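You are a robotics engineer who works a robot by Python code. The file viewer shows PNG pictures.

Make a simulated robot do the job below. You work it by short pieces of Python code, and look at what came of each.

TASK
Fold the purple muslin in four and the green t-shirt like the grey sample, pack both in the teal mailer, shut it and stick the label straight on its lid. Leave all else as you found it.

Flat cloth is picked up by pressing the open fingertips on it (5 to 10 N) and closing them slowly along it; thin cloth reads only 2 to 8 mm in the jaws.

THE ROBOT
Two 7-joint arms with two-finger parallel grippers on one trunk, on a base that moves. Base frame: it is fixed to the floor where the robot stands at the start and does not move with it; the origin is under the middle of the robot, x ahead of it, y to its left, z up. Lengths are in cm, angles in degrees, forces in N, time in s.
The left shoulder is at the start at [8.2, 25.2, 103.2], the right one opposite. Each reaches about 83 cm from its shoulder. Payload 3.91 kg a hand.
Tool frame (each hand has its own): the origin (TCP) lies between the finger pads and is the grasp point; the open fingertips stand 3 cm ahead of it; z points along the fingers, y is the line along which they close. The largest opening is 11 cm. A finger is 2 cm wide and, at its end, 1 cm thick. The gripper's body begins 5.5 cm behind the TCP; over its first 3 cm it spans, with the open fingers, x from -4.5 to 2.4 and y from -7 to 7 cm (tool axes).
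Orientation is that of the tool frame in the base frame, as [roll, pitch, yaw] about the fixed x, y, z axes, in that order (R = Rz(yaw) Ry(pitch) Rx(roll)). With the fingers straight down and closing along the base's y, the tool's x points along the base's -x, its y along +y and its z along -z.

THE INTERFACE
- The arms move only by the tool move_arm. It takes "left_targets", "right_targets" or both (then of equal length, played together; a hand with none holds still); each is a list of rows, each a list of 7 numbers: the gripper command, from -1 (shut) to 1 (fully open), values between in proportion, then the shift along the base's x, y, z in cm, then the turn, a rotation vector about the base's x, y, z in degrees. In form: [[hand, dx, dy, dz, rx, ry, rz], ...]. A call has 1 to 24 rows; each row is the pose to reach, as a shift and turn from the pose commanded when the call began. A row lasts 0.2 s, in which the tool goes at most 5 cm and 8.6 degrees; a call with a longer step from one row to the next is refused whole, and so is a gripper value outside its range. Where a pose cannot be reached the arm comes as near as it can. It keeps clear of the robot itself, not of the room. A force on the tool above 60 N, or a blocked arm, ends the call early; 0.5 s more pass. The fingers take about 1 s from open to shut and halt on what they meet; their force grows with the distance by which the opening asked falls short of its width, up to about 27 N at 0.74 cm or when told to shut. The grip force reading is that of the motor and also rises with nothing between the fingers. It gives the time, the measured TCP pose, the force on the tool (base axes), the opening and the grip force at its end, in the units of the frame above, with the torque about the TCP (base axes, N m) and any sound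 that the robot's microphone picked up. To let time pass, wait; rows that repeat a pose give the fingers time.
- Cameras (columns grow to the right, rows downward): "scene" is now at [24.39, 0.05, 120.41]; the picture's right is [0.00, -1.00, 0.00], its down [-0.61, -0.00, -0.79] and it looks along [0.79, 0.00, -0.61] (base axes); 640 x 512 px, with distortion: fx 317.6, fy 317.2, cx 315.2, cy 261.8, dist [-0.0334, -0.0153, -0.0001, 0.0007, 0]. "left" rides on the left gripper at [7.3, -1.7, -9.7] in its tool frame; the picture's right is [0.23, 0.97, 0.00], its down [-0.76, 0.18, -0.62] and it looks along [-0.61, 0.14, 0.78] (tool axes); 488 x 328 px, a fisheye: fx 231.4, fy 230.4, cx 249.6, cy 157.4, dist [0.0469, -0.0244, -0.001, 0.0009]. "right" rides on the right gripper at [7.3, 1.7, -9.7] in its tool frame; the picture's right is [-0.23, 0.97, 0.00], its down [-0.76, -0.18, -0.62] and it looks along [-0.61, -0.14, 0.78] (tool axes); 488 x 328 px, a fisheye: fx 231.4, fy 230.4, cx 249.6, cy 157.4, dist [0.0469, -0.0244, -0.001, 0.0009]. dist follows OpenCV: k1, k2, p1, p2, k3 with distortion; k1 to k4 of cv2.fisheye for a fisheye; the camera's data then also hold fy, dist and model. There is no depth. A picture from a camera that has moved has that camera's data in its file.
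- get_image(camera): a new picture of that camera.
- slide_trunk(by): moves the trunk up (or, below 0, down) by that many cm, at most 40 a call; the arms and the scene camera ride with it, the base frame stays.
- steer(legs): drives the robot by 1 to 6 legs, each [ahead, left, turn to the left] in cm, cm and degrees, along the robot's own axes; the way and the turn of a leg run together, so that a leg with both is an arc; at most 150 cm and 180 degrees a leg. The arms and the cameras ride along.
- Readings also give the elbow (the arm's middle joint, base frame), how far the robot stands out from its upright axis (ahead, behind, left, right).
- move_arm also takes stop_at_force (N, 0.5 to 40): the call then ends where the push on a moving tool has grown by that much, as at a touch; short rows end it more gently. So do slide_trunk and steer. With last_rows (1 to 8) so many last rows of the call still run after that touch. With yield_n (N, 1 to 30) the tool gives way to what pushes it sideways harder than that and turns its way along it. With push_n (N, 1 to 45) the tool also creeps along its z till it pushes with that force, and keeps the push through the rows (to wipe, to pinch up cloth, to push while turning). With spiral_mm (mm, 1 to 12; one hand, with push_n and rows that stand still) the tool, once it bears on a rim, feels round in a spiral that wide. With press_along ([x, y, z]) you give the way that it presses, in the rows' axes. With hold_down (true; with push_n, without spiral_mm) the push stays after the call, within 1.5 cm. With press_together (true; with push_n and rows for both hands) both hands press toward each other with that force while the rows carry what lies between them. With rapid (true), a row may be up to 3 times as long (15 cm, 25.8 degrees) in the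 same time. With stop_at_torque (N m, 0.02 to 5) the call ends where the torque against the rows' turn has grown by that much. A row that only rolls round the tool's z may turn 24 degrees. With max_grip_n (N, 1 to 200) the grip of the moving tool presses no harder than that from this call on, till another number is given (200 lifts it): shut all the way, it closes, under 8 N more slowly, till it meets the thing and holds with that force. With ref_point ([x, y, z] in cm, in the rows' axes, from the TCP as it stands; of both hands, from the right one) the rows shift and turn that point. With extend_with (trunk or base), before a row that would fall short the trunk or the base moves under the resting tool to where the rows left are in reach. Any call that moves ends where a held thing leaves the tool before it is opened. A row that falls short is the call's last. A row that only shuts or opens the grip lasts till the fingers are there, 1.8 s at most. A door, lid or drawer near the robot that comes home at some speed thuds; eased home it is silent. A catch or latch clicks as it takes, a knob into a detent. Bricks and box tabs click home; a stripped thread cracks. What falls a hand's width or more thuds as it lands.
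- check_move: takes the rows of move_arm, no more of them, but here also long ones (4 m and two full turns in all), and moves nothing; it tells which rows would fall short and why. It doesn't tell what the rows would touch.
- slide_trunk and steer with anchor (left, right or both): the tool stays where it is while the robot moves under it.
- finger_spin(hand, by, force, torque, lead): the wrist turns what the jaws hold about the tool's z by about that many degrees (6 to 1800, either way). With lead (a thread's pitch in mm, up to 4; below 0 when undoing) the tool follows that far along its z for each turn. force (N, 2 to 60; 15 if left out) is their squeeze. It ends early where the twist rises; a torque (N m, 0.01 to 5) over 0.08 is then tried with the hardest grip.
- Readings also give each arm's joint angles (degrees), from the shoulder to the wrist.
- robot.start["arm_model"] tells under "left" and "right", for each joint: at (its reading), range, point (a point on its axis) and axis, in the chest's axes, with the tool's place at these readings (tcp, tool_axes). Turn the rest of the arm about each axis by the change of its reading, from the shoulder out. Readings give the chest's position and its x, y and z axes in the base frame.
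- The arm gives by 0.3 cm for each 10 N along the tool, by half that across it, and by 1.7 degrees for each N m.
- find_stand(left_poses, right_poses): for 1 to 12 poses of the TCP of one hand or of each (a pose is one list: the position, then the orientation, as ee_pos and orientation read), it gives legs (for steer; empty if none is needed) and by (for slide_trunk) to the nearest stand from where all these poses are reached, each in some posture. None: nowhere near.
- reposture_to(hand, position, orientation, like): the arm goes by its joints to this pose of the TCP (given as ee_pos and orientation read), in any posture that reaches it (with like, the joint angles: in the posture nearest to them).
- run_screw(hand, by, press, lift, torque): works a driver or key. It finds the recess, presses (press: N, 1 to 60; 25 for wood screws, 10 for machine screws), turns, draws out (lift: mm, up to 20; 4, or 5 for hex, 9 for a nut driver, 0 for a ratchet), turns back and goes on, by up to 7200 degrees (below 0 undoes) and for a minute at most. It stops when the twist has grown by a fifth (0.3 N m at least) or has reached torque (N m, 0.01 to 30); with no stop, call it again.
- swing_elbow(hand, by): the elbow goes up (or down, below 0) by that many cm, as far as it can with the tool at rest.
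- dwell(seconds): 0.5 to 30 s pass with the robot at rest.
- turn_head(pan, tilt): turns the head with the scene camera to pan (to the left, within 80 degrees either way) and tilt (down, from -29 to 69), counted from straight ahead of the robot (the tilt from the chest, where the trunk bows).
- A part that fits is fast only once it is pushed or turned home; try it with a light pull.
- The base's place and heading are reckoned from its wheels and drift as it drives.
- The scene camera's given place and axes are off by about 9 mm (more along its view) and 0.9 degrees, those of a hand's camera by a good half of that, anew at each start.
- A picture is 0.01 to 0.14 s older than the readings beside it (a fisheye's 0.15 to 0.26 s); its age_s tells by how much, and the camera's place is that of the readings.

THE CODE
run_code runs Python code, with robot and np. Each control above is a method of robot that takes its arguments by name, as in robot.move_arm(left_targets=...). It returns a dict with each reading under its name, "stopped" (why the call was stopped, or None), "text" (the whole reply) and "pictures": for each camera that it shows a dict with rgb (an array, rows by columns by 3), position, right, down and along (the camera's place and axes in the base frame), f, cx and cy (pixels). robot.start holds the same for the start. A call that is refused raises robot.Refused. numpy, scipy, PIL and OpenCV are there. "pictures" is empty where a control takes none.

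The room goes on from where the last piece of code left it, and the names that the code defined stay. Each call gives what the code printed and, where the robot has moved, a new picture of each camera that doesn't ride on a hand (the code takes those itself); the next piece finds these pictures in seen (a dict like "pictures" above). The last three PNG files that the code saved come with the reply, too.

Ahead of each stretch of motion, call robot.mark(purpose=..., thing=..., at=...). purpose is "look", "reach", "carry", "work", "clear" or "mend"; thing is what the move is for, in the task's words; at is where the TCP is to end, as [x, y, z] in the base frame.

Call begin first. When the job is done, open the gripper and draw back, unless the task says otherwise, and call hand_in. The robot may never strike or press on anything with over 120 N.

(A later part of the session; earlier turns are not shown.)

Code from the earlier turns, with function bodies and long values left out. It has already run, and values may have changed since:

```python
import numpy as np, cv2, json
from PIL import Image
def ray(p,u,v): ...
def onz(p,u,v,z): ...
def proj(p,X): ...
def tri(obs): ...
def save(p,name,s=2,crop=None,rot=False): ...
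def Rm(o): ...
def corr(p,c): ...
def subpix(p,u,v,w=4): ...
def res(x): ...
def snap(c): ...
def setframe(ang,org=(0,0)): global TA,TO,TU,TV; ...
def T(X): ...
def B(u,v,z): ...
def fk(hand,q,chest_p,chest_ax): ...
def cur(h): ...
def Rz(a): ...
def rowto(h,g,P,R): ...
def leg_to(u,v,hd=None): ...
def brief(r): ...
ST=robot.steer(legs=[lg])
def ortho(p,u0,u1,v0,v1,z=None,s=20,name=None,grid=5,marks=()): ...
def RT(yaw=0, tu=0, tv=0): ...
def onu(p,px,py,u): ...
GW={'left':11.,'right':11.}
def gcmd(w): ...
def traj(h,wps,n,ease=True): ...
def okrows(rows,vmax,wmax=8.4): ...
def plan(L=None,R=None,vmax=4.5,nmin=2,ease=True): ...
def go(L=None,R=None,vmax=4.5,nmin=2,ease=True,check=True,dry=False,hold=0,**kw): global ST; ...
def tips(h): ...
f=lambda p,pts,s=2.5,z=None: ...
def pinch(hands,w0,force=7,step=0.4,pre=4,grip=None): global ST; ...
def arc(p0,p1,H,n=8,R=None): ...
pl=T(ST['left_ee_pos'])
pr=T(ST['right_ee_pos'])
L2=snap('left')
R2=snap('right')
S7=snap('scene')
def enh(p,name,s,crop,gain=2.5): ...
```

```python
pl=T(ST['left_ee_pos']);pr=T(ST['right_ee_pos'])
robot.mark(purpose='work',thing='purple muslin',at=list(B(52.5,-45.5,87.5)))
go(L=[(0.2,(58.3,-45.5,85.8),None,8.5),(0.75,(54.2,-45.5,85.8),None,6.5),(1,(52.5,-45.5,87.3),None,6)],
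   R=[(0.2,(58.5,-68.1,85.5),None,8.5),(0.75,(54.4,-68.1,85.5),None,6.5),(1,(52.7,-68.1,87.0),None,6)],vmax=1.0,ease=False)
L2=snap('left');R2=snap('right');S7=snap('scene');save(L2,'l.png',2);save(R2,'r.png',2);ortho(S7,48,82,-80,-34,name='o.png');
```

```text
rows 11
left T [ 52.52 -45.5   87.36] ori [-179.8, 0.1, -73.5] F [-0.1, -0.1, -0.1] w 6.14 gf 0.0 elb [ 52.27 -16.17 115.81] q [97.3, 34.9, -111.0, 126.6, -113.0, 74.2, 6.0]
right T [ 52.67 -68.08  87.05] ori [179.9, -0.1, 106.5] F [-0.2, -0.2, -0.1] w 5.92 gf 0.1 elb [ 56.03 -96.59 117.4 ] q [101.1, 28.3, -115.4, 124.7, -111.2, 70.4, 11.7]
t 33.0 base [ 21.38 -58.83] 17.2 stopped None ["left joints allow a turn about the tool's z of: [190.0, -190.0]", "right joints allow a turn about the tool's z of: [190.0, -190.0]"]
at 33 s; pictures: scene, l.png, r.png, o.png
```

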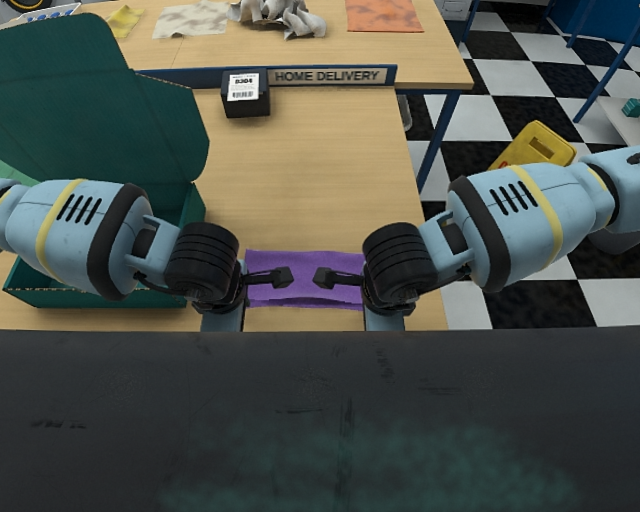

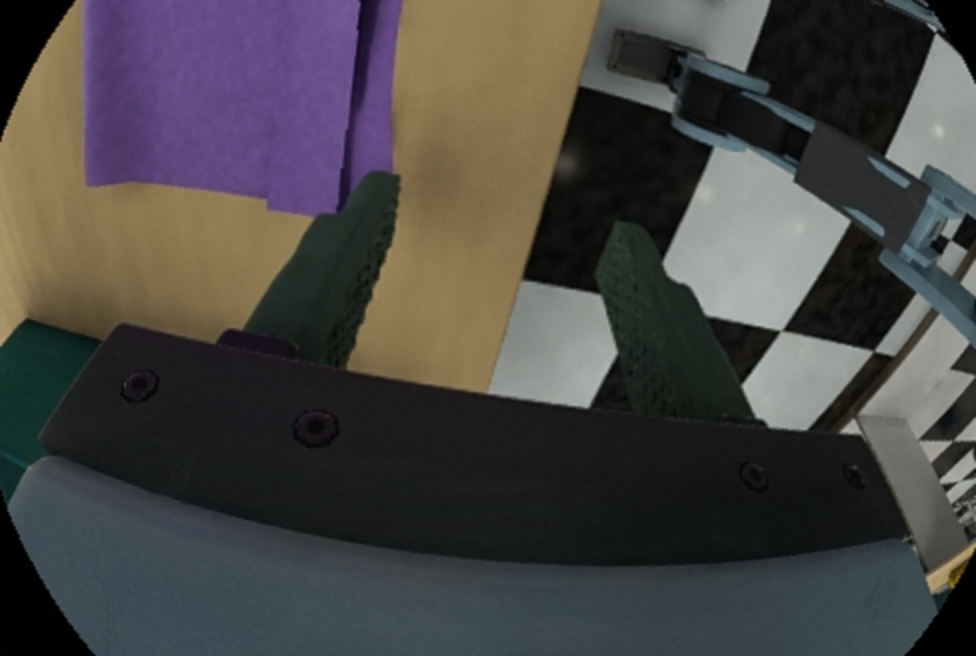

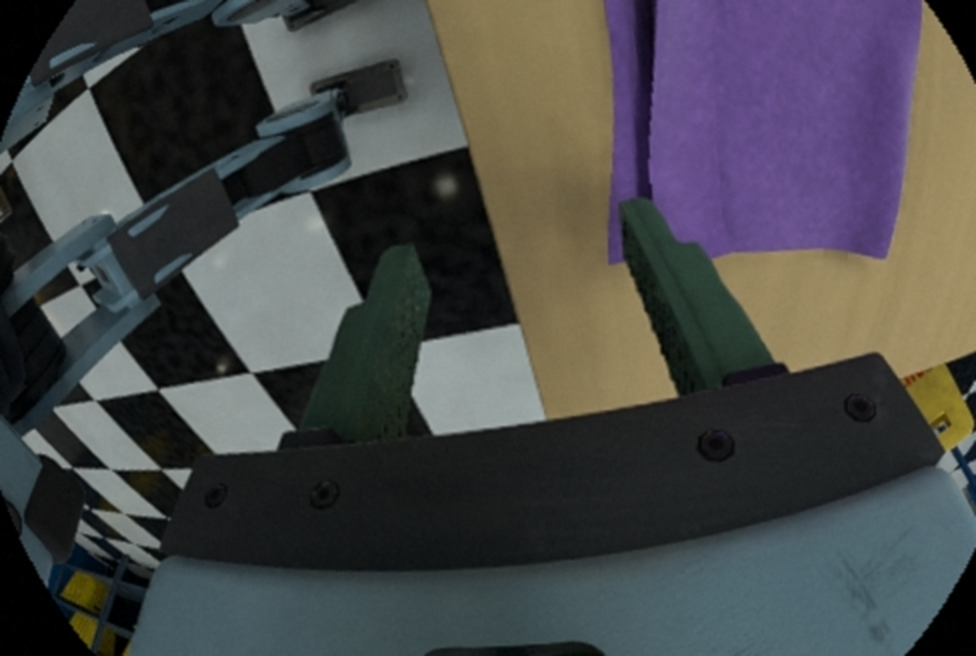

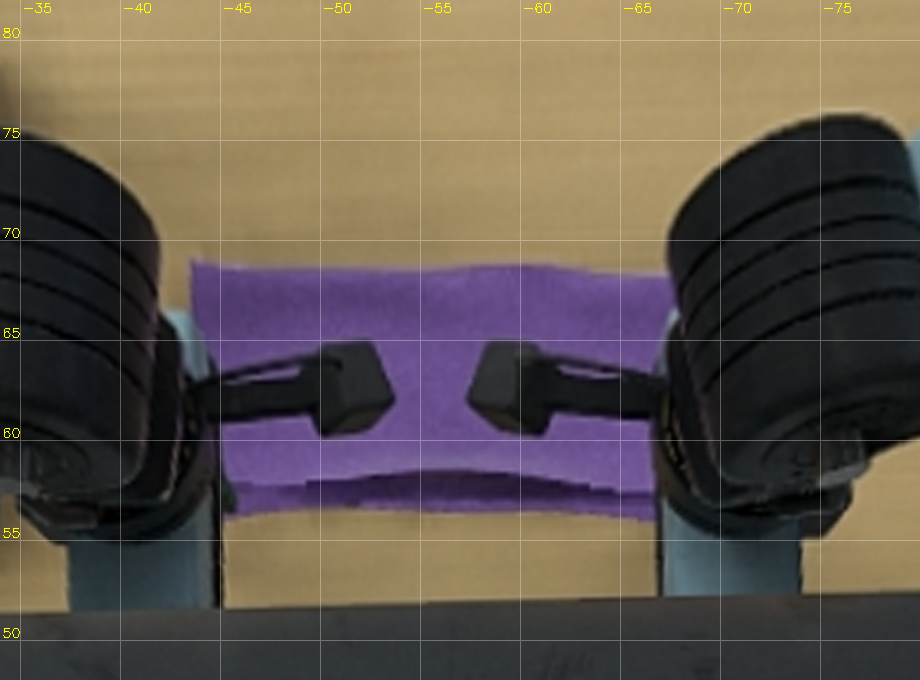

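```python
def orth2(p,u0,u1,v0,v1,z,name,s=40,gain=3):
    im=ortho(p,u0,u1,v0,v1,z=z,s=s,grid=0).astype(float)
    g=im.mean(2); bl=cv2.GaussianBlur(g,(0,0),s*1.5)
    im=np.clip(im+(gain-1)*(cv2.GaussianBlur(g,(0,0),1.5)-bl)[...,None],0,255).astype(np.uint8).copy()
    for u in range(int(np.ceil(u0)),int(u1)+1):
        y=int((u1-u)*s); cv2.line(im,(0,y),(14,y),(255,255,0),1); cv2.putText(im,str(u),(16,y+4),0,0.4,(255,255,0),1)
    for v in range(int(np.ceil(v0)),int(v1)+1):
        x=int((v1-v)*s); cv2.line(im,(x,0),(x,10),(255,255,0),1); cv2.putText(im,str(v),(x-12,22),0,0.35,(255,255,0),1)
    Image.fromarray(im).save(name)
orth2(L2,53,71,-54,-40,82.6,'l.png');orth2(R2,53,71,-74,-60,82.3,'r.png')
```

```text
at 33 s; pictures: l.png, r.png
```

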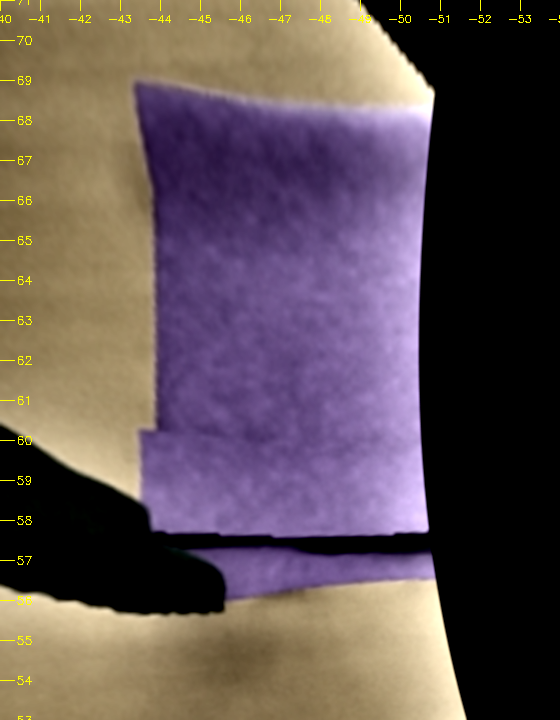

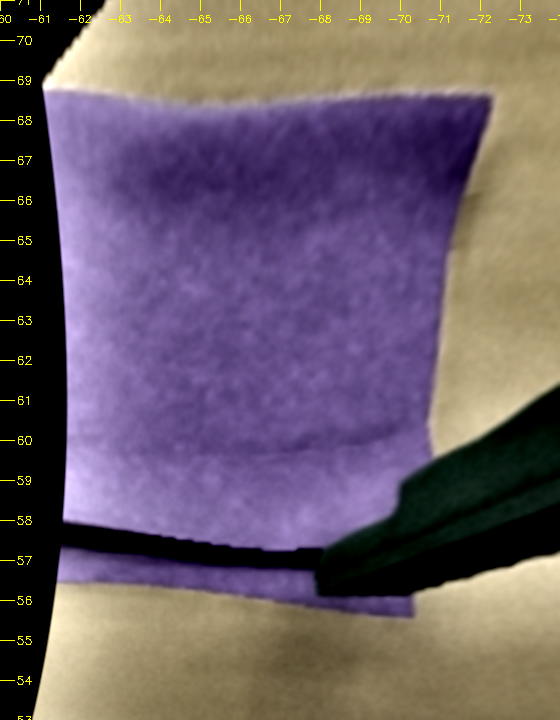

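```python
robot.mark(purpose='mend',thing='purple muslin',at=list(B(57.9,-45.5,85.4)))
cl,cr=60.5,60.3
go(L=[(0.7,(cl-0.8,-45.5,87.2),RT(90.8,0,-2.5),1.2),(1,(cl+0.13,-45.5,85.9),None,None)],
   R=[(0.7,(cr-0.8,-68.2,86.9),RT(-89.2,0,-2.5),1.2),(1,(cr+0.13,-68.2,85.6),None,None)],vmax=2.0)
def spreadrows(h,yaw,d=5.2,w0=1.2,n=12,pre=4):
    p=T(ST[h+'_ee_pos']); rows=[]
    for k in [0]*pre+list(np.linspace(0,1,n+1)[1:]):
        dd=d*k; tv=np.interp(dd,[0,1.5,3,5.2],[-2.5,-1.4,-0.6,0.0])
        q=p+[-dd/2-3*np.sin(np.radians(tv+2.5)),0,0]
        rows.append(rowto(h,gcmd(w0+dd),B(*q),RT(yaw,0,tv)))
    GW[h]=w0+d
    return rows
ST=robot.move_arm(left_targets=spreadrows('left',90.8),right_targets=spreadrows('right',-89.2),push_n=4);brief(ST)
L2=snap('left');R2=snap('right');S7=snap('scene');save(L2,'l.png',2);save(R2,'r.png',2);ortho(S7,48,82,-80,-34,name='o.png');
```

```text
rows 8
left T [ 60.58 -45.54  85.89] ori [177.3, 0.1, -73.6] F [0.2, 0.0, 0.2] w 1.37 gf 0.1 elb [ 53.16 -17.79 115.59] q [96.7, 31.6, -107.8, 107.9, -103.3, 71.7, -11.0]
right T [ 60.38 -68.2   85.59] ori [-177.5, 0.1, 106.5] F [-0.2, -0.5, 0.1] w 1.29 gf 0.1 elb [ 56.34 -95.84 117.31] q [100.8, 27.0, -113.6, 107.7, -101.4, 67.2, -5.9]
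t 34.9 base [ 21.37 -58.83] 17.2 stopped None ["left joints allow a turn about the tool's z of: [160.0, -190.0]", "right joints allow a turn about the tool's z of: [180.0, -160.0]"]
left T [ 57.88 -45.59  85.35] ori [-179.6, -0.2, -73.4] F [1.2, 0.6, 4.6] w 6.36 gf 0.3 elb [ 52.58 -17.   115.  ] q [95.6, 33.2, -109.2, 114.9, -110.6, 71.4, -3.7]
right T [ 57.71 -68.22  85.1 ] ori [179.8, 0.0, 106.5] F [0.9, 0.0, 2.8] w 6.4 gf 0.5 elb [ 56.1  -96.29 116.8 ] q [100.0, 27.8, -114.9, 114.0, -108.3, 67.3, 1.8]
t 38.6 base [ 21.38 -58.83] 17.2 stopped None ["left joints allow a turn about the tool's z of: [170.0, -210.0]", "right joints allow a turn about the tool's z of: [180.0, -180.0]"]
at 39 s; pictures: scene, l.png, r.png, o.png
```

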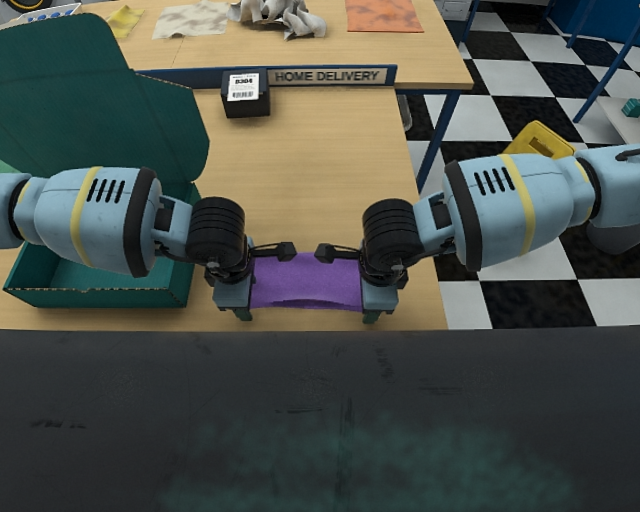

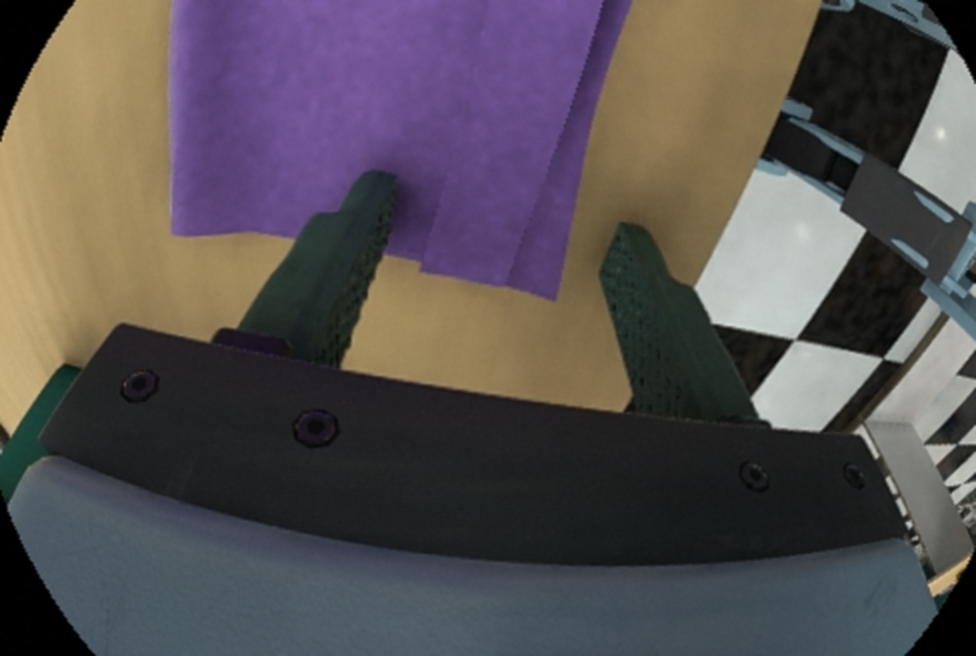

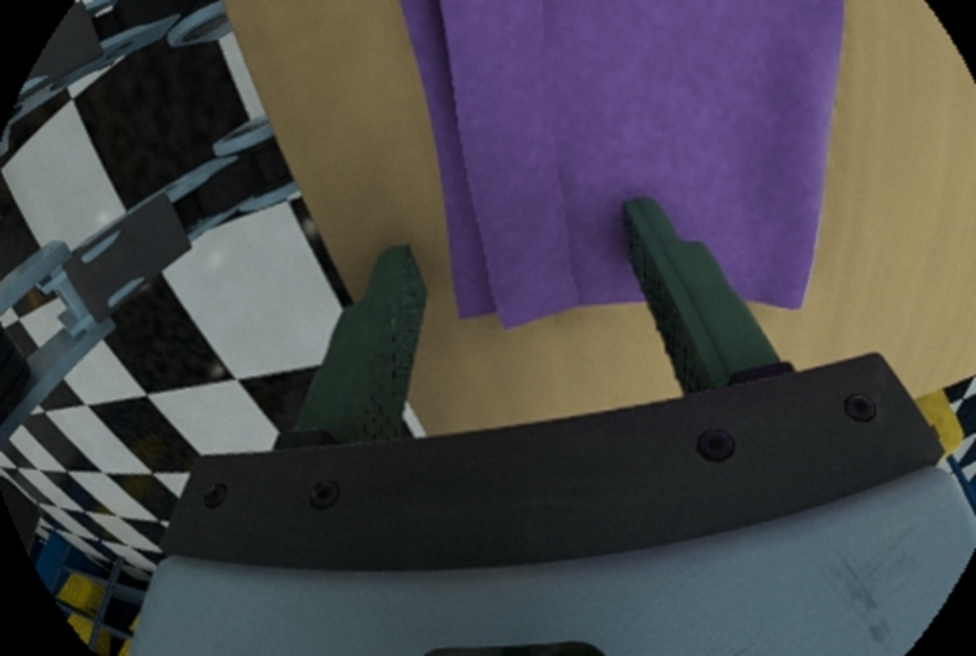

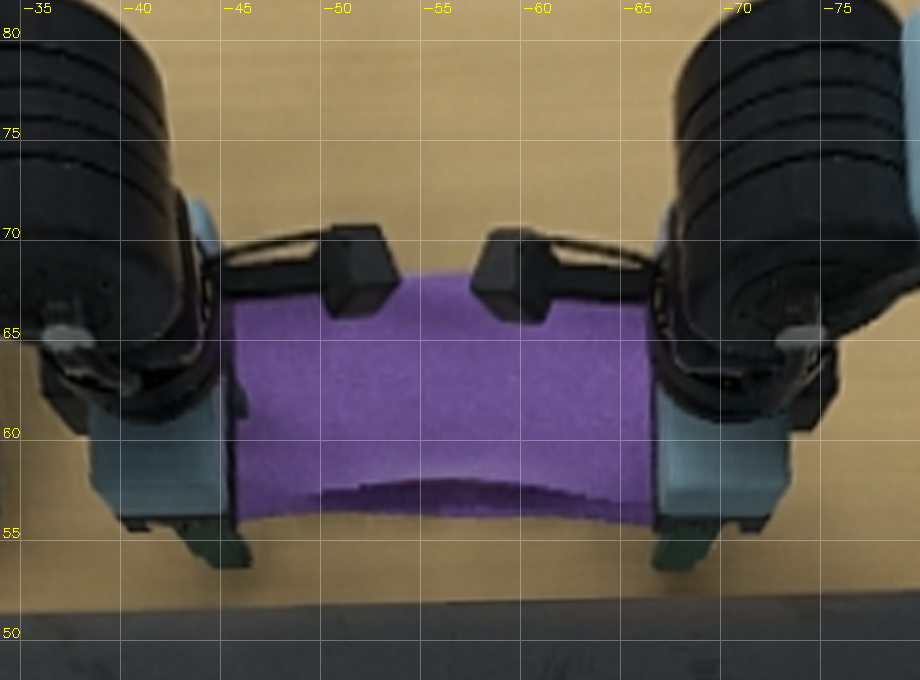

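```python
def rel(L=None,R=None,**kw):
    """rows given as (width,du,dv,dz[,rotvec in table axes]) from the commanded pose"""
    global ST
    a={}
    for h,rows in(('left',L),('right',R)):
        if rows is None: continue
        out=[]
        for r_ in rows:
            d=r_[1]*TU+r_[2]*TV+np.array([0,0,r_[3]]); rv=np.zeros(3) if len(r_)<5 else r_[4][0]*TU+r_[4][1]*TV+np.array([0,0,r_[4][2]])
            out.append([gcmd(r_[0]),*map(float,d),*map(float,rv)])
        a[h+'_targets']=out; GW[h]=rows[-1][0]
    ST=robot.move_arm(**a,**kw); brief(ST)
robot.mark(purpose='mend',thing='purple muslin',at=list(B(55.9,-45.6,85.45)))
us=[0,-0.3,-0.7,-1.1,-1.5,-1.9]
rel(L=[(6.4,u,0,0.24) for u in us],R=[(6.4,u-0.05*i,0,0.18) for i,u in enumerate(us)])
L2=snap('left');R2=snap('right');save(L2,'l.png',4,crop=(100,0,360,190));save(R2,'r.png',4,crop=(170,0,430,190))
```

```text
left T [ 55.89 -45.55  85.45] ori [-179.9, -0.2, -73.5] F [0.2, -0.2, -0.1] w 6.36 gf 0.1 elb [ 52.36 -16.62 114.81] q [95.1, 33.9, -109.5, 118.5, -112.0, 72.3, -0.7]
right T [ 55.46 -68.2   85.2 ] ori [180.0, -0.1, 106.5] F [0.1, -0.2, 0.4] w 6.4 gf 0.1 elb [ 55.93 -96.56 116.49] q [99.4, 28.2, -115.3, 118.1, -110.5, 68.2, 5.8]
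t 40.2 base [ 21.37 -58.83] 17.2 stopped None ["left joints allow a turn about the tool's z of: [180.0, -200.0]", "right joints allow a turn about the tool's z of: [200.0, -190.0]"]
at 40 s; pictures: scene, l.png, r.png
```

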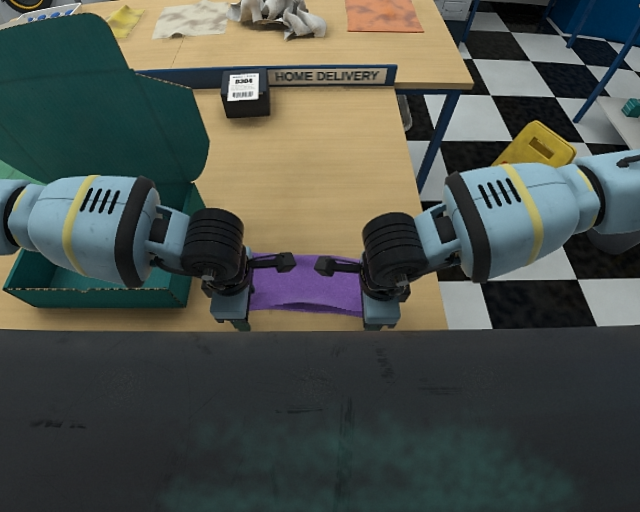

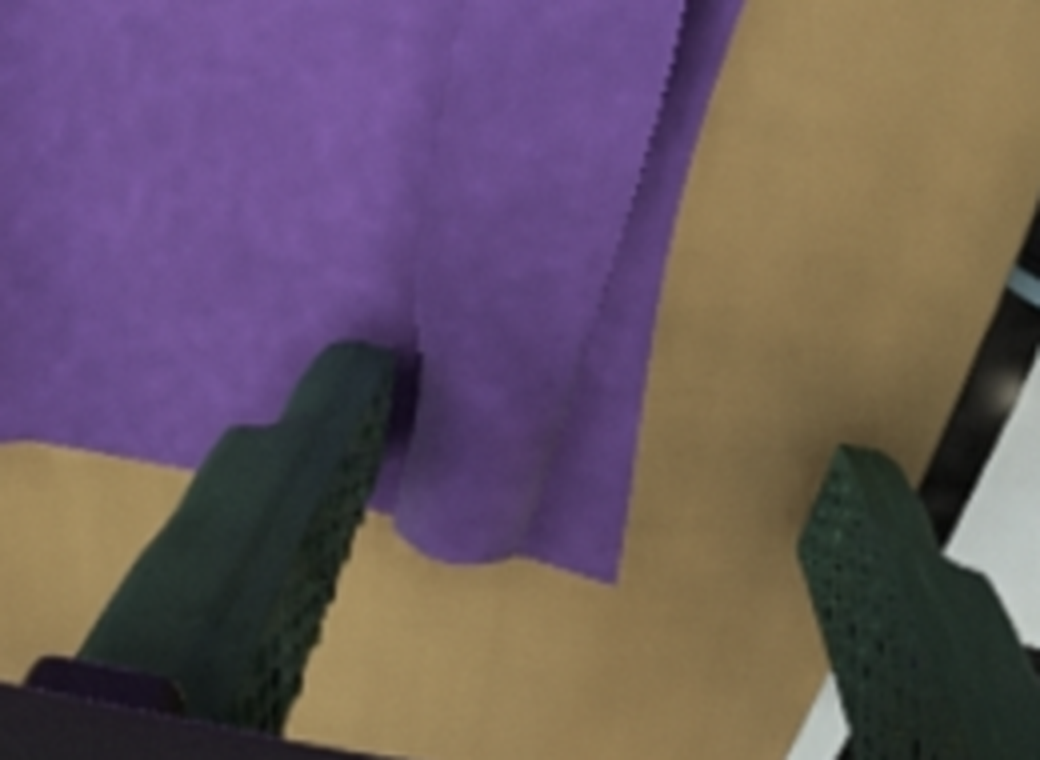

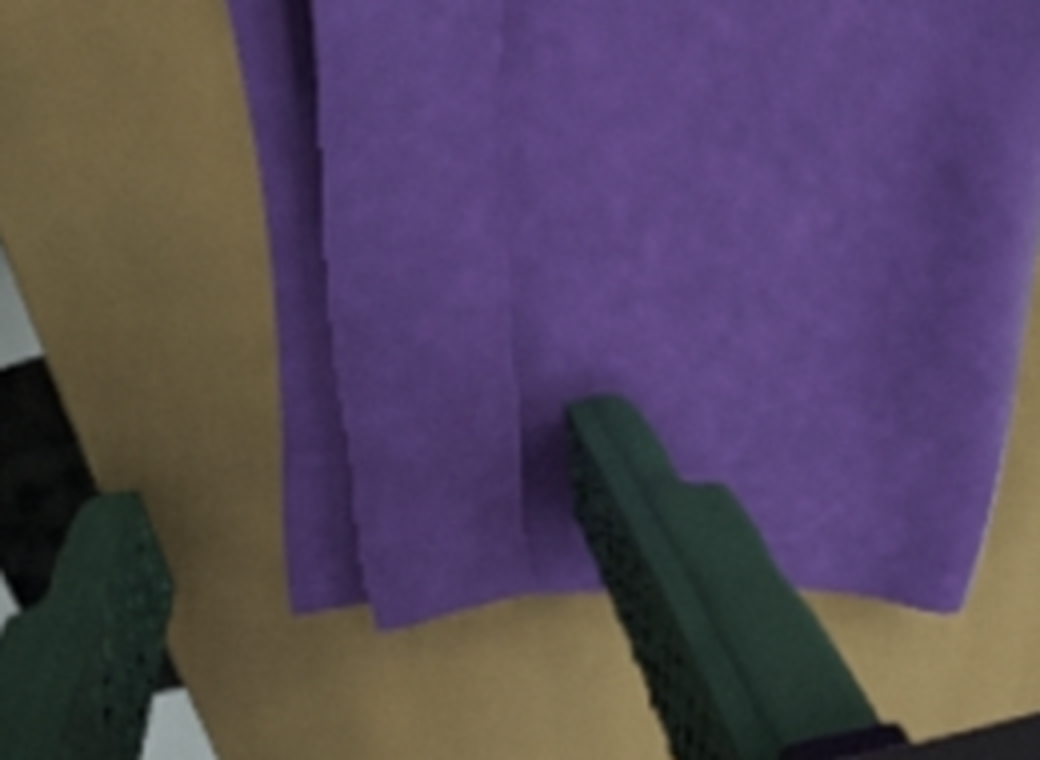

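```python
orth2(L2,52,70,-54,-40,82.5,'l.png',gain=2);orth2(R2,52,70,-74,-60,82.2,'r.png',gain=2)
print([T(t) for t in tips('left')],[T(t) for t in tips('right')])
S7=snap('scene');ortho(S7,48,82,-80,-34,name='o.png');
```

```text
[array([ 59.09, -46.51,  82.46]), array([ 59.06, -44.51,  82.45]), array([ 52.73, -46.6 ,  82.45]), array([ 52.7 , -44.61,  82.44])] [array([ 52.25, -67.24,  82.2 ]), array([ 52.28, -69.24,  82.2 ]), array([ 58.65, -67.15,  82.2 ]), array([ 58.68, -69.15,  82.2 ])]
at 40 s; pictures: l.png, r.png, o.png
```

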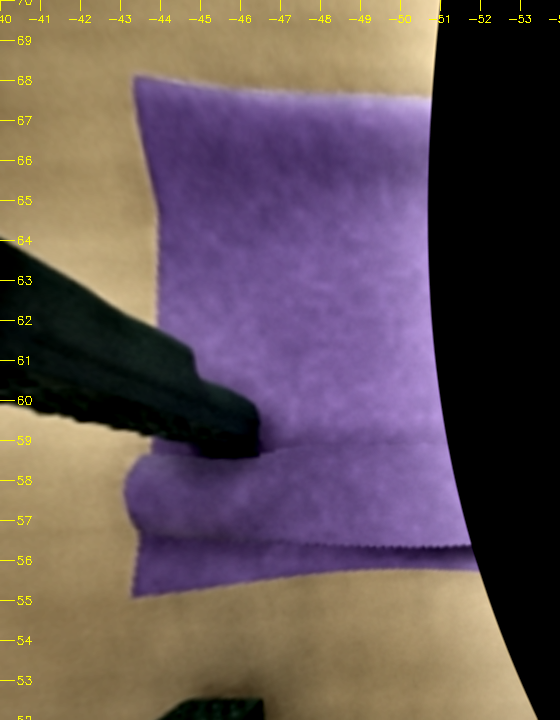

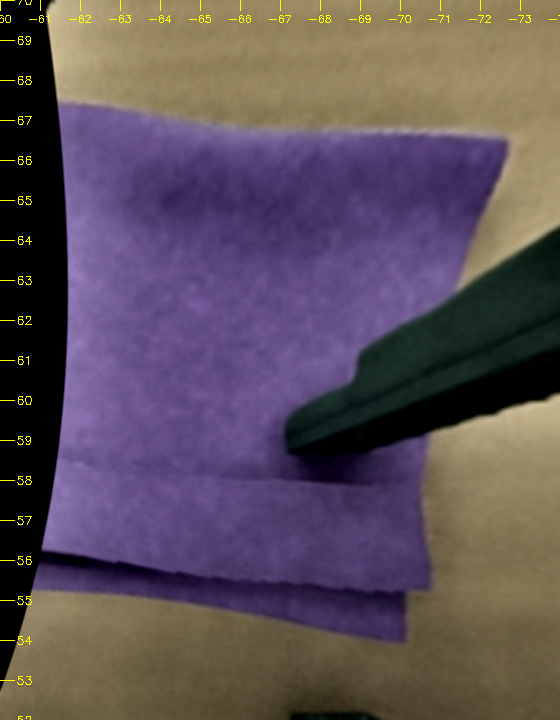

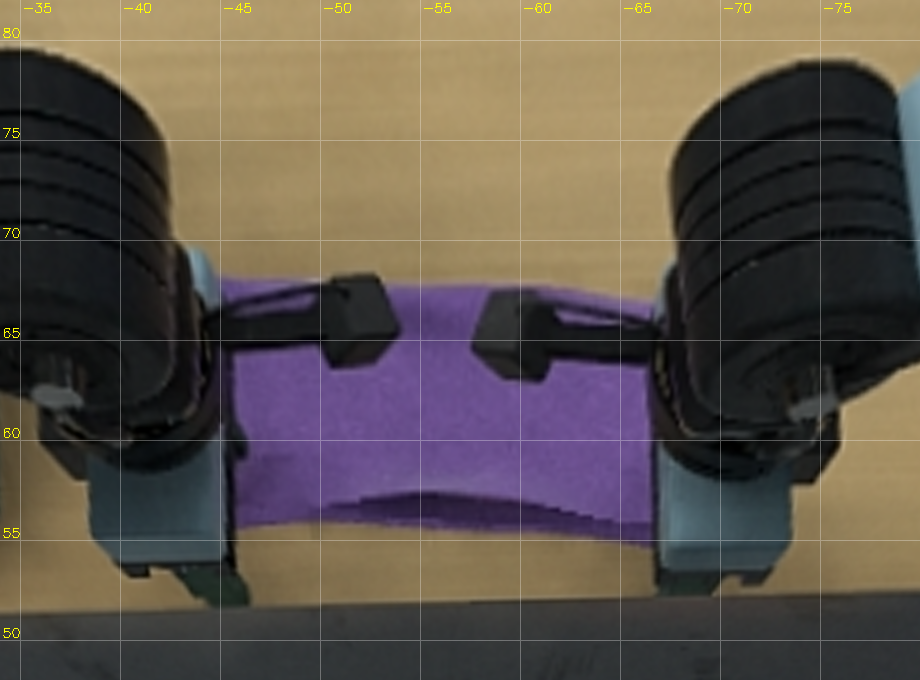

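```python
robot.mark(purpose='mend',thing='purple muslin',at=list(B(53.7,-45.6,86.7)))
rel(L=[(6.4,a,0,b) for a,b in [(-0.15,0.1),(-0.4,0.35),(-0.7,0.72),(-1.1,1.05),(-1.6,1.25),(-2.2,1.3)]],
    R=[(6.4,a,0,b) for a,b in [(0,0.1),(-0.2,0.1),(-0.45,0.1),(-0.7,0.1),(-0.95,0.1),(-1.2,0.1)]])
L2=snap('left');R2=snap('right');save(L2,'l.png',4,crop=(100,0,360,190));save(R2,'r.png',4,crop=(170,0,430,190))
```

```text
left T [ 53.77 -45.5   86.75] ori [-179.9, -0.2, -73.5] F [0.2, 0.1, 0.2] w 6.36 gf 0.1 elb [ 51.98 -16.1  115.09] q [95.6, 35.0, -109.3, 123.7, -112.8, 74.3, 3.0]
right T [ 54.28 -68.19  85.23] ori [180.0, -0.1, 106.5] F [-0.2, -0.4, 0.5] w 6.4 gf 0.0 elb [ 55.94 -96.58 116.29] q [99.0, 28.3, -115.5, 120.1, -111.8, 68.9, 7.9]
t 41.9 base [ 21.37 -58.83] 17.2 stopped None ["left joints allow a turn about the tool's z of: [190.0, -190.0]", "right joints allow a turn about the tool's z of: [190.0, -190.0]"]
at 42 s; pictures: scene, l.png, r.png
```

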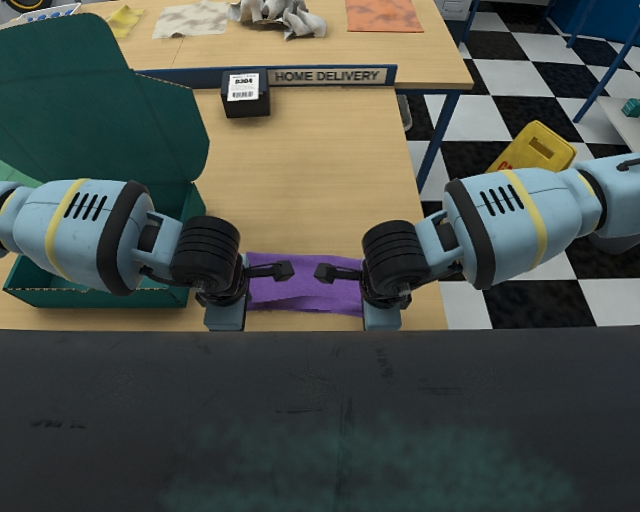

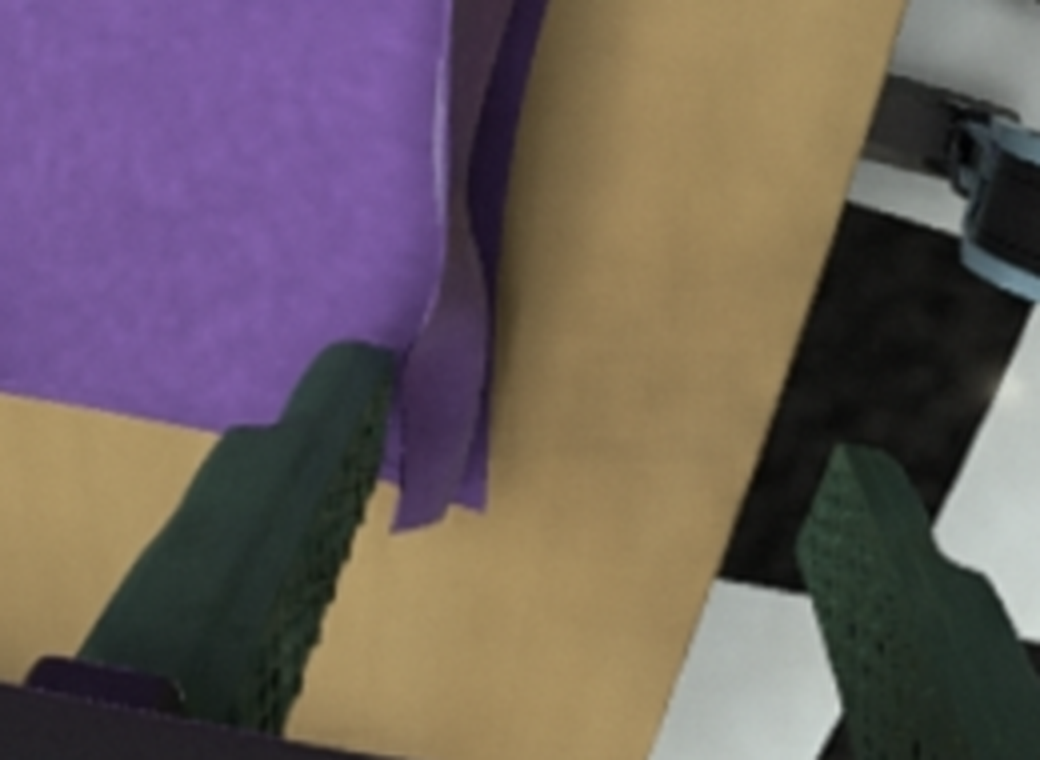

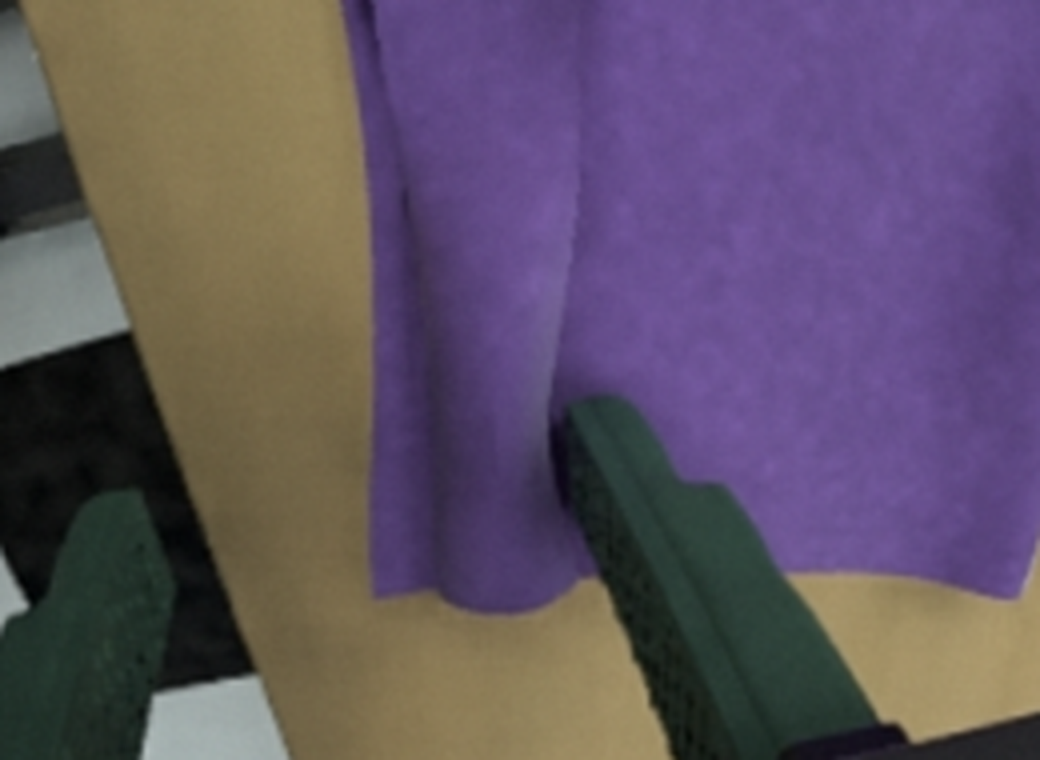

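```python
robot.mark(purpose='mend',thing='purple muslin',at=list(B(49.5,-45.6,87.5)))
up=[(-0.15,0.1),(-0.4,0.35),(-0.7,0.72),(-1.1,1.05),(-1.6,1.25),(-2.2,1.3)]
over=[(-0.7,0),(-1.4,-0.15),(-2.1,-0.45),(-2.8,-0.8),(-3.4,-1.0),(-4.0,-1.0),(-4.5,-0.4),(-4.6,1.0)]
rel(L=[(6.4,-0.05*i,0,0) for i in range(6)]+[(6.4,a-0.2,0,b) for a,b in over],
    R=[(6.4,a,0,b) for a,b in up]+[(6.4,a-2.2,0,b+1.3) for a,b in over])
L2=snap('left');R2=snap('right');save(L2,'l.png',3,crop=(0,0,330,190));save(R2,'r.png',3,crop=(170,0,488,190))
S7=snap('scene');ortho(S7,48,82,-80,-34,name='o.png');
```

```text
left T [ 48.96 -45.53  87.82] ori [-180.0, -0.2, -73.5] F [0.2, 0.0, 0.1] w 6.36 gf 0.2 elb [ 51.85 -15.86 114.91] q [95.4, 35.5, -110.7, 132.9, -116.1, 77.0, 11.7]
right T [ 47.5  -68.25  87.56] ori [179.9, -0.2, 106.4] F [0.1, -0.3, 0.3] w 6.4 gf 0.1 elb [ 55.99 -96.37 116.19] q [99.0, 27.8, -115.8, 133.3, -116.3, 74.1, 21.4]
t 45.2 base [ 21.37 -58.83] 17.2 stopped None ["left joints allow a turn about the tool's z of: [200.0, -180.0]", "right joints allow a turn about the tool's z of: [180.0, -210.0]"]
at 45 s; pictures: scene, l.png, r.png, o.png
```

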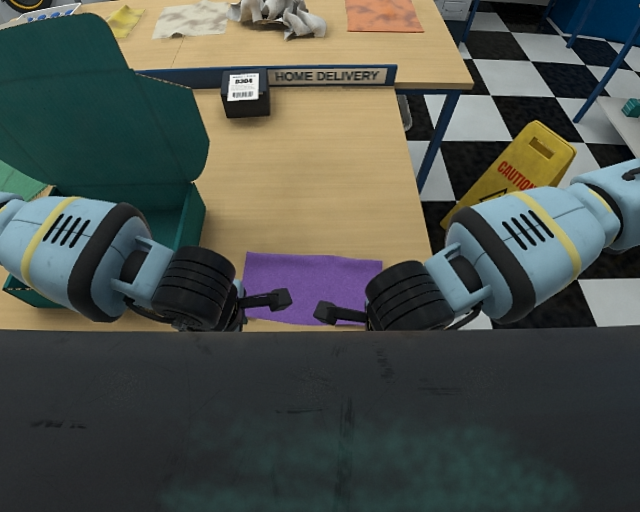

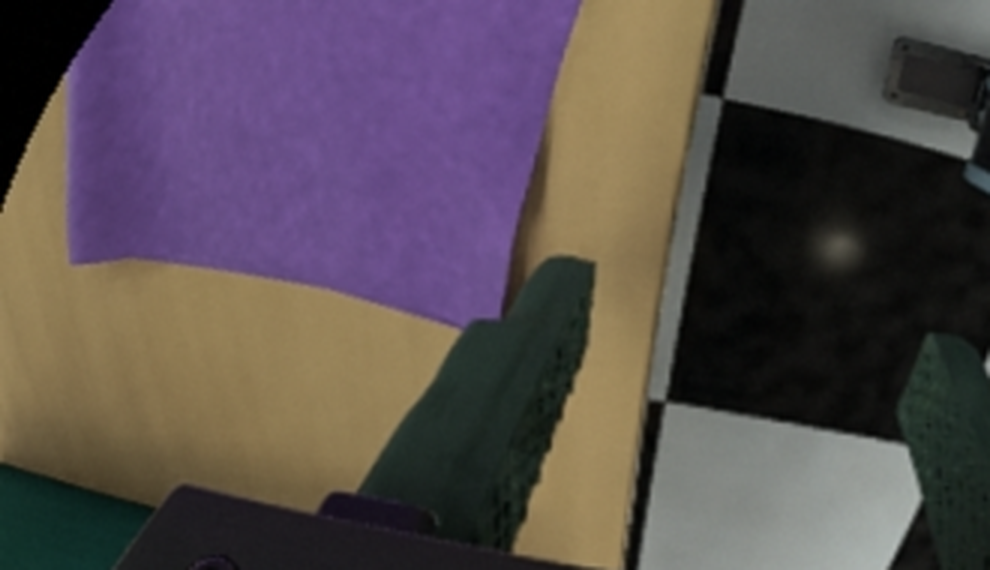

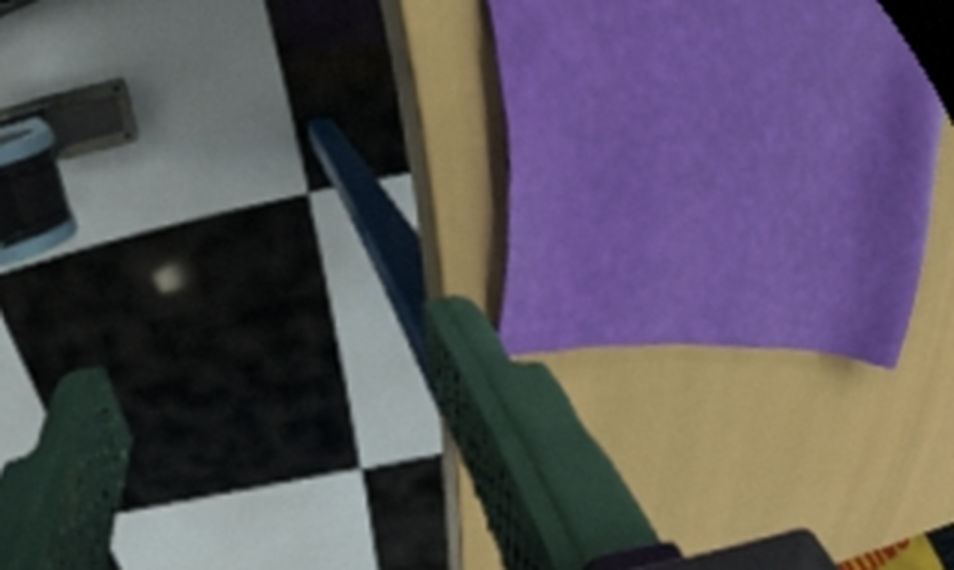

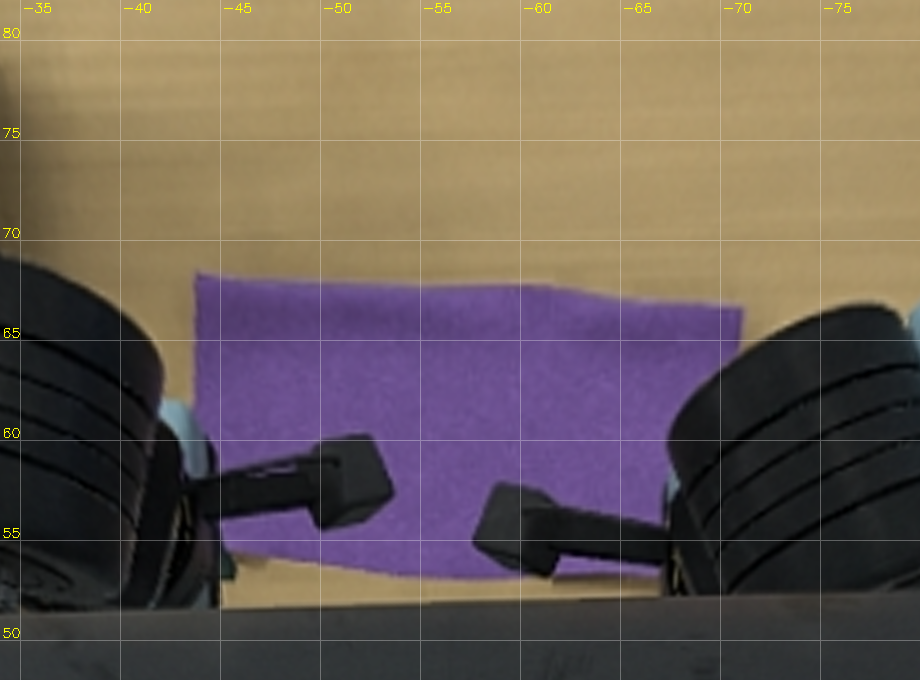

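```python
robot.mark(purpose='reach',thing='purple muslin',at=list(B(59.8,-69.8,87.6)))
go(L=[(0.35,(49.5,-43,95),None,None),(1,(53,-24,101),RT(0),4.0)],
   R=[(0.4,(52,-69,90),None,None),(0.9,None,RT(-2),4.0),(1,(59.8,-69.8,87.6),None,None)])
R2=snap('right');save(R2,'r.png',2);S7=snap('scene');ortho(S7,48,76,-80,-36,z=82.2,s=25,name='o.png');orth2(R2,50,70,-76,-60,82.1,'c.png',gain=1.5)
```

```text
rows 18
left T [ 52.91 -23.92 100.94] ori [-180.0, 0.1, -164.3] F [-0.1, 0.2, 0.1] w 4.03 gf 0.0 elb [ 32.39  -1.08 122.9 ] q [120.3, 79.5, -108.5, 134.8, -92.0, 84.6, -126.3]
right T [ 59.78 -69.7   87.57] ori [180.0, 0.2, -166.5] F [-0.3, -0.2, 0.4] w 4.0 gf 0.0 elb [ 56.42 -96.38 121.69] q [109.6, 27.7, -121.5, 113.6, -100.7, 61.5, -88.6]
t 49.1 base [ 21.37 -58.83] 17.2 stopped None ["left joints allow a turn about the tool's z of: [40.0, -290.0]", "right joints allow a turn about the tool's z of: [270.0, -80.0]"]
at 49 s; pictures: scene, r.png, o.png, c.png
```

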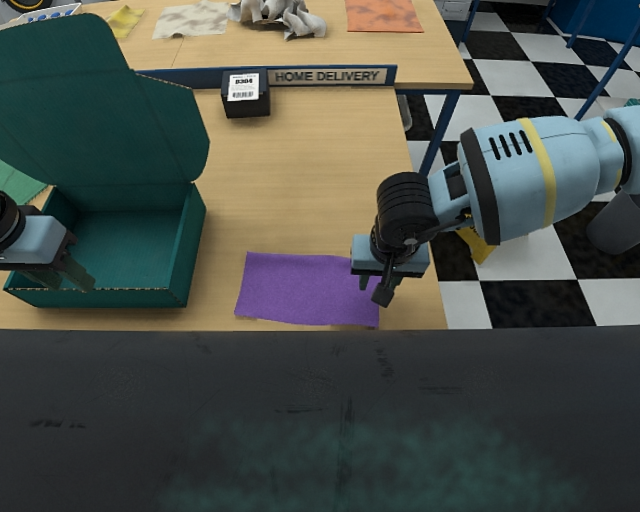

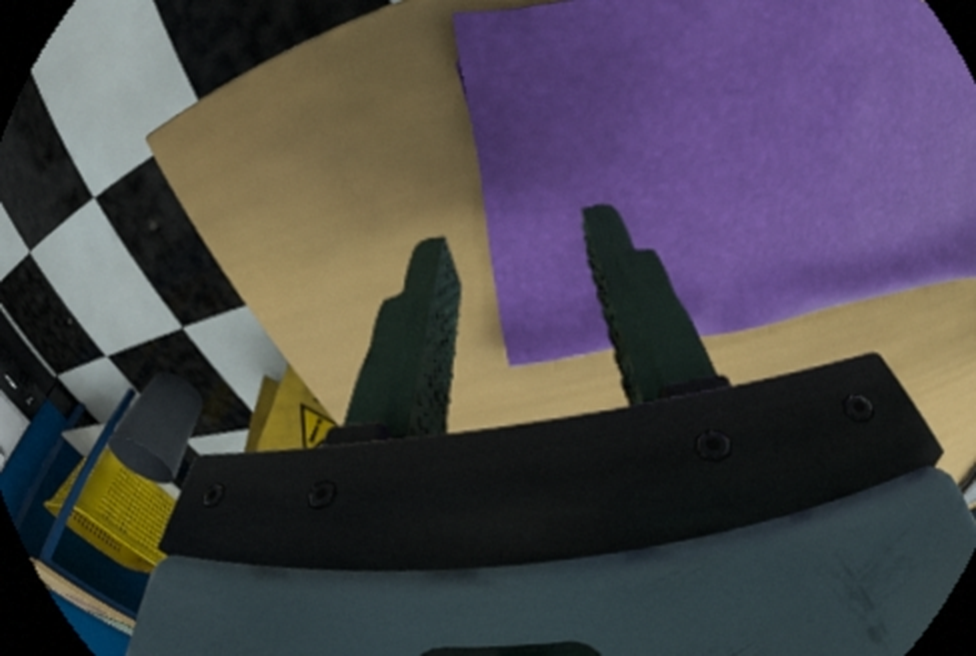

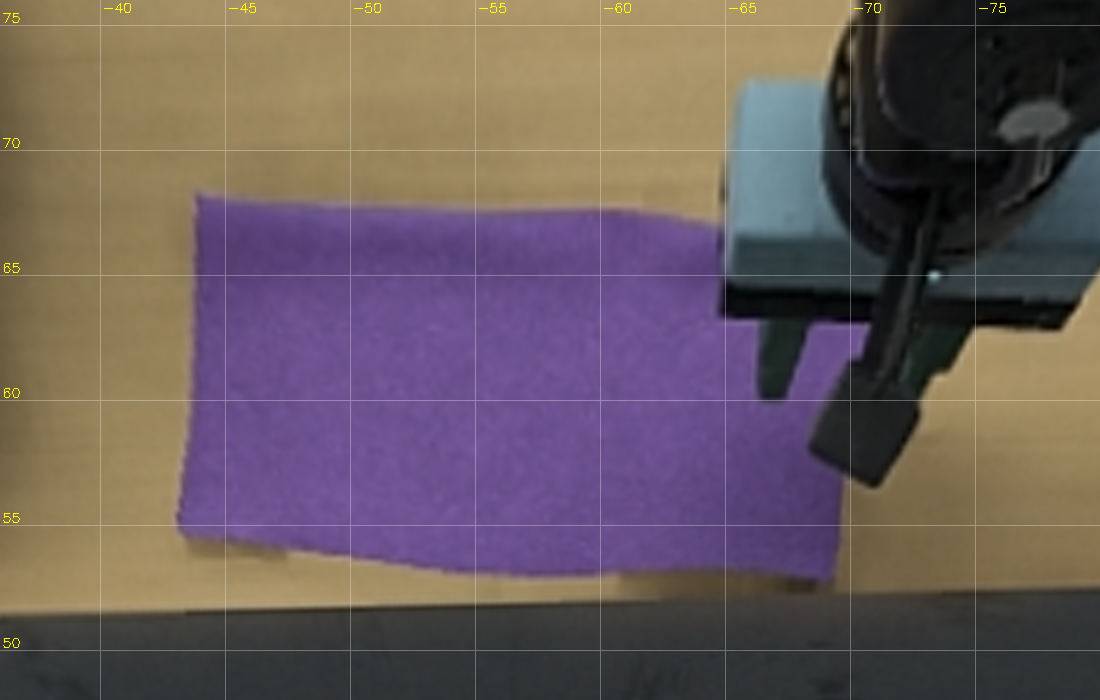

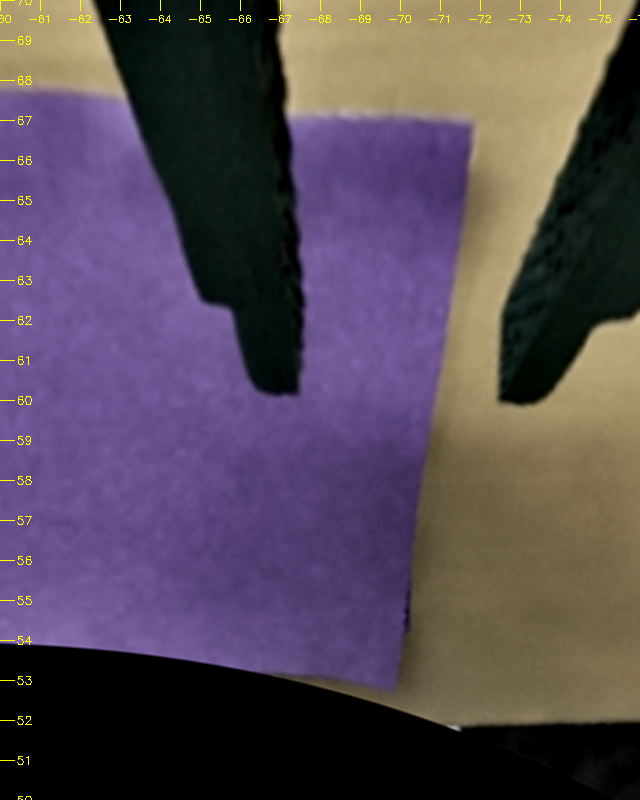

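```python
robot.mark(purpose='reach',thing='purple muslin',at=list(B(59.8,-69.9,85.1)))
go(R=[(0.7,None,RT(-6.5,1.5),3.5),(1,(59.8,-69.9,85.5),None,None)],vmax=1.2,nmin=3)
robot.mark(purpose='work',thing='purple muslin',at=list(B(59.8,-69.9,85.1)))
pinch(['right'],3.5,force=6,pre=3)
R2=snap('right');save(R2,'r.png',3,crop=(120,0,420,220));S7=snap('scene');ortho(S7,48,76,-80,-36,z=82.2,s=25,name='o.png');
```

```text
rows 3
left T [ 52.94 -23.95 100.98] ori [179.9, 0.1, -164.1] F [0.2, 0.3, 0.1] w 4.03 gf 0.0 elb [ 32.4   -1.05 122.81] q [120.7, 79.6, -108.2, 135.0, -91.8, 84.9, -126.0]
right T [ 59.88 -69.89  85.55] ori [178.8, -0.4, -170.6] F [-0.2, -0.3, -0.1] w 3.51 gf 0.1 elb [ 56.47 -96.49 120.51] q [108.0, 27.8, -122.8, 112.1, -102.1, 58.6, -85.3]
t 50.1 base [ 21.38 -58.83] 17.2 stopped None ["right joints allow a turn about the tool's z of: [290.0, -90.0]"]
left T [ 52.92 -23.97 100.98] ori [179.9, 0.1, -164.2] F [0.2, 0.3, -0.1] w 4.03 gf 0.1 elb [ 32.4   -1.05 122.81] q [120.7, 79.6, -108.2, 135.0, -91.8, 84.9, -126.0]
right T [ 59.87 -69.88  85.09] ori [178.3, 0.0, -170.9] F [-0.5, -0.1, 5.5] w 0.18 gf 26.4 elb [ 56.34 -96.57 120.1 ] q [107.3, 28.0, -122.9, 112.0, -103.4, 58.1, -84.5]
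t 53.9 base [ 21.37 -58.83] 17.2 stopped None ["right joints allow a turn about the tool's z of: [270.0, -90.0]"]
at 54 s; pictures: scene, r.png, o.png
```

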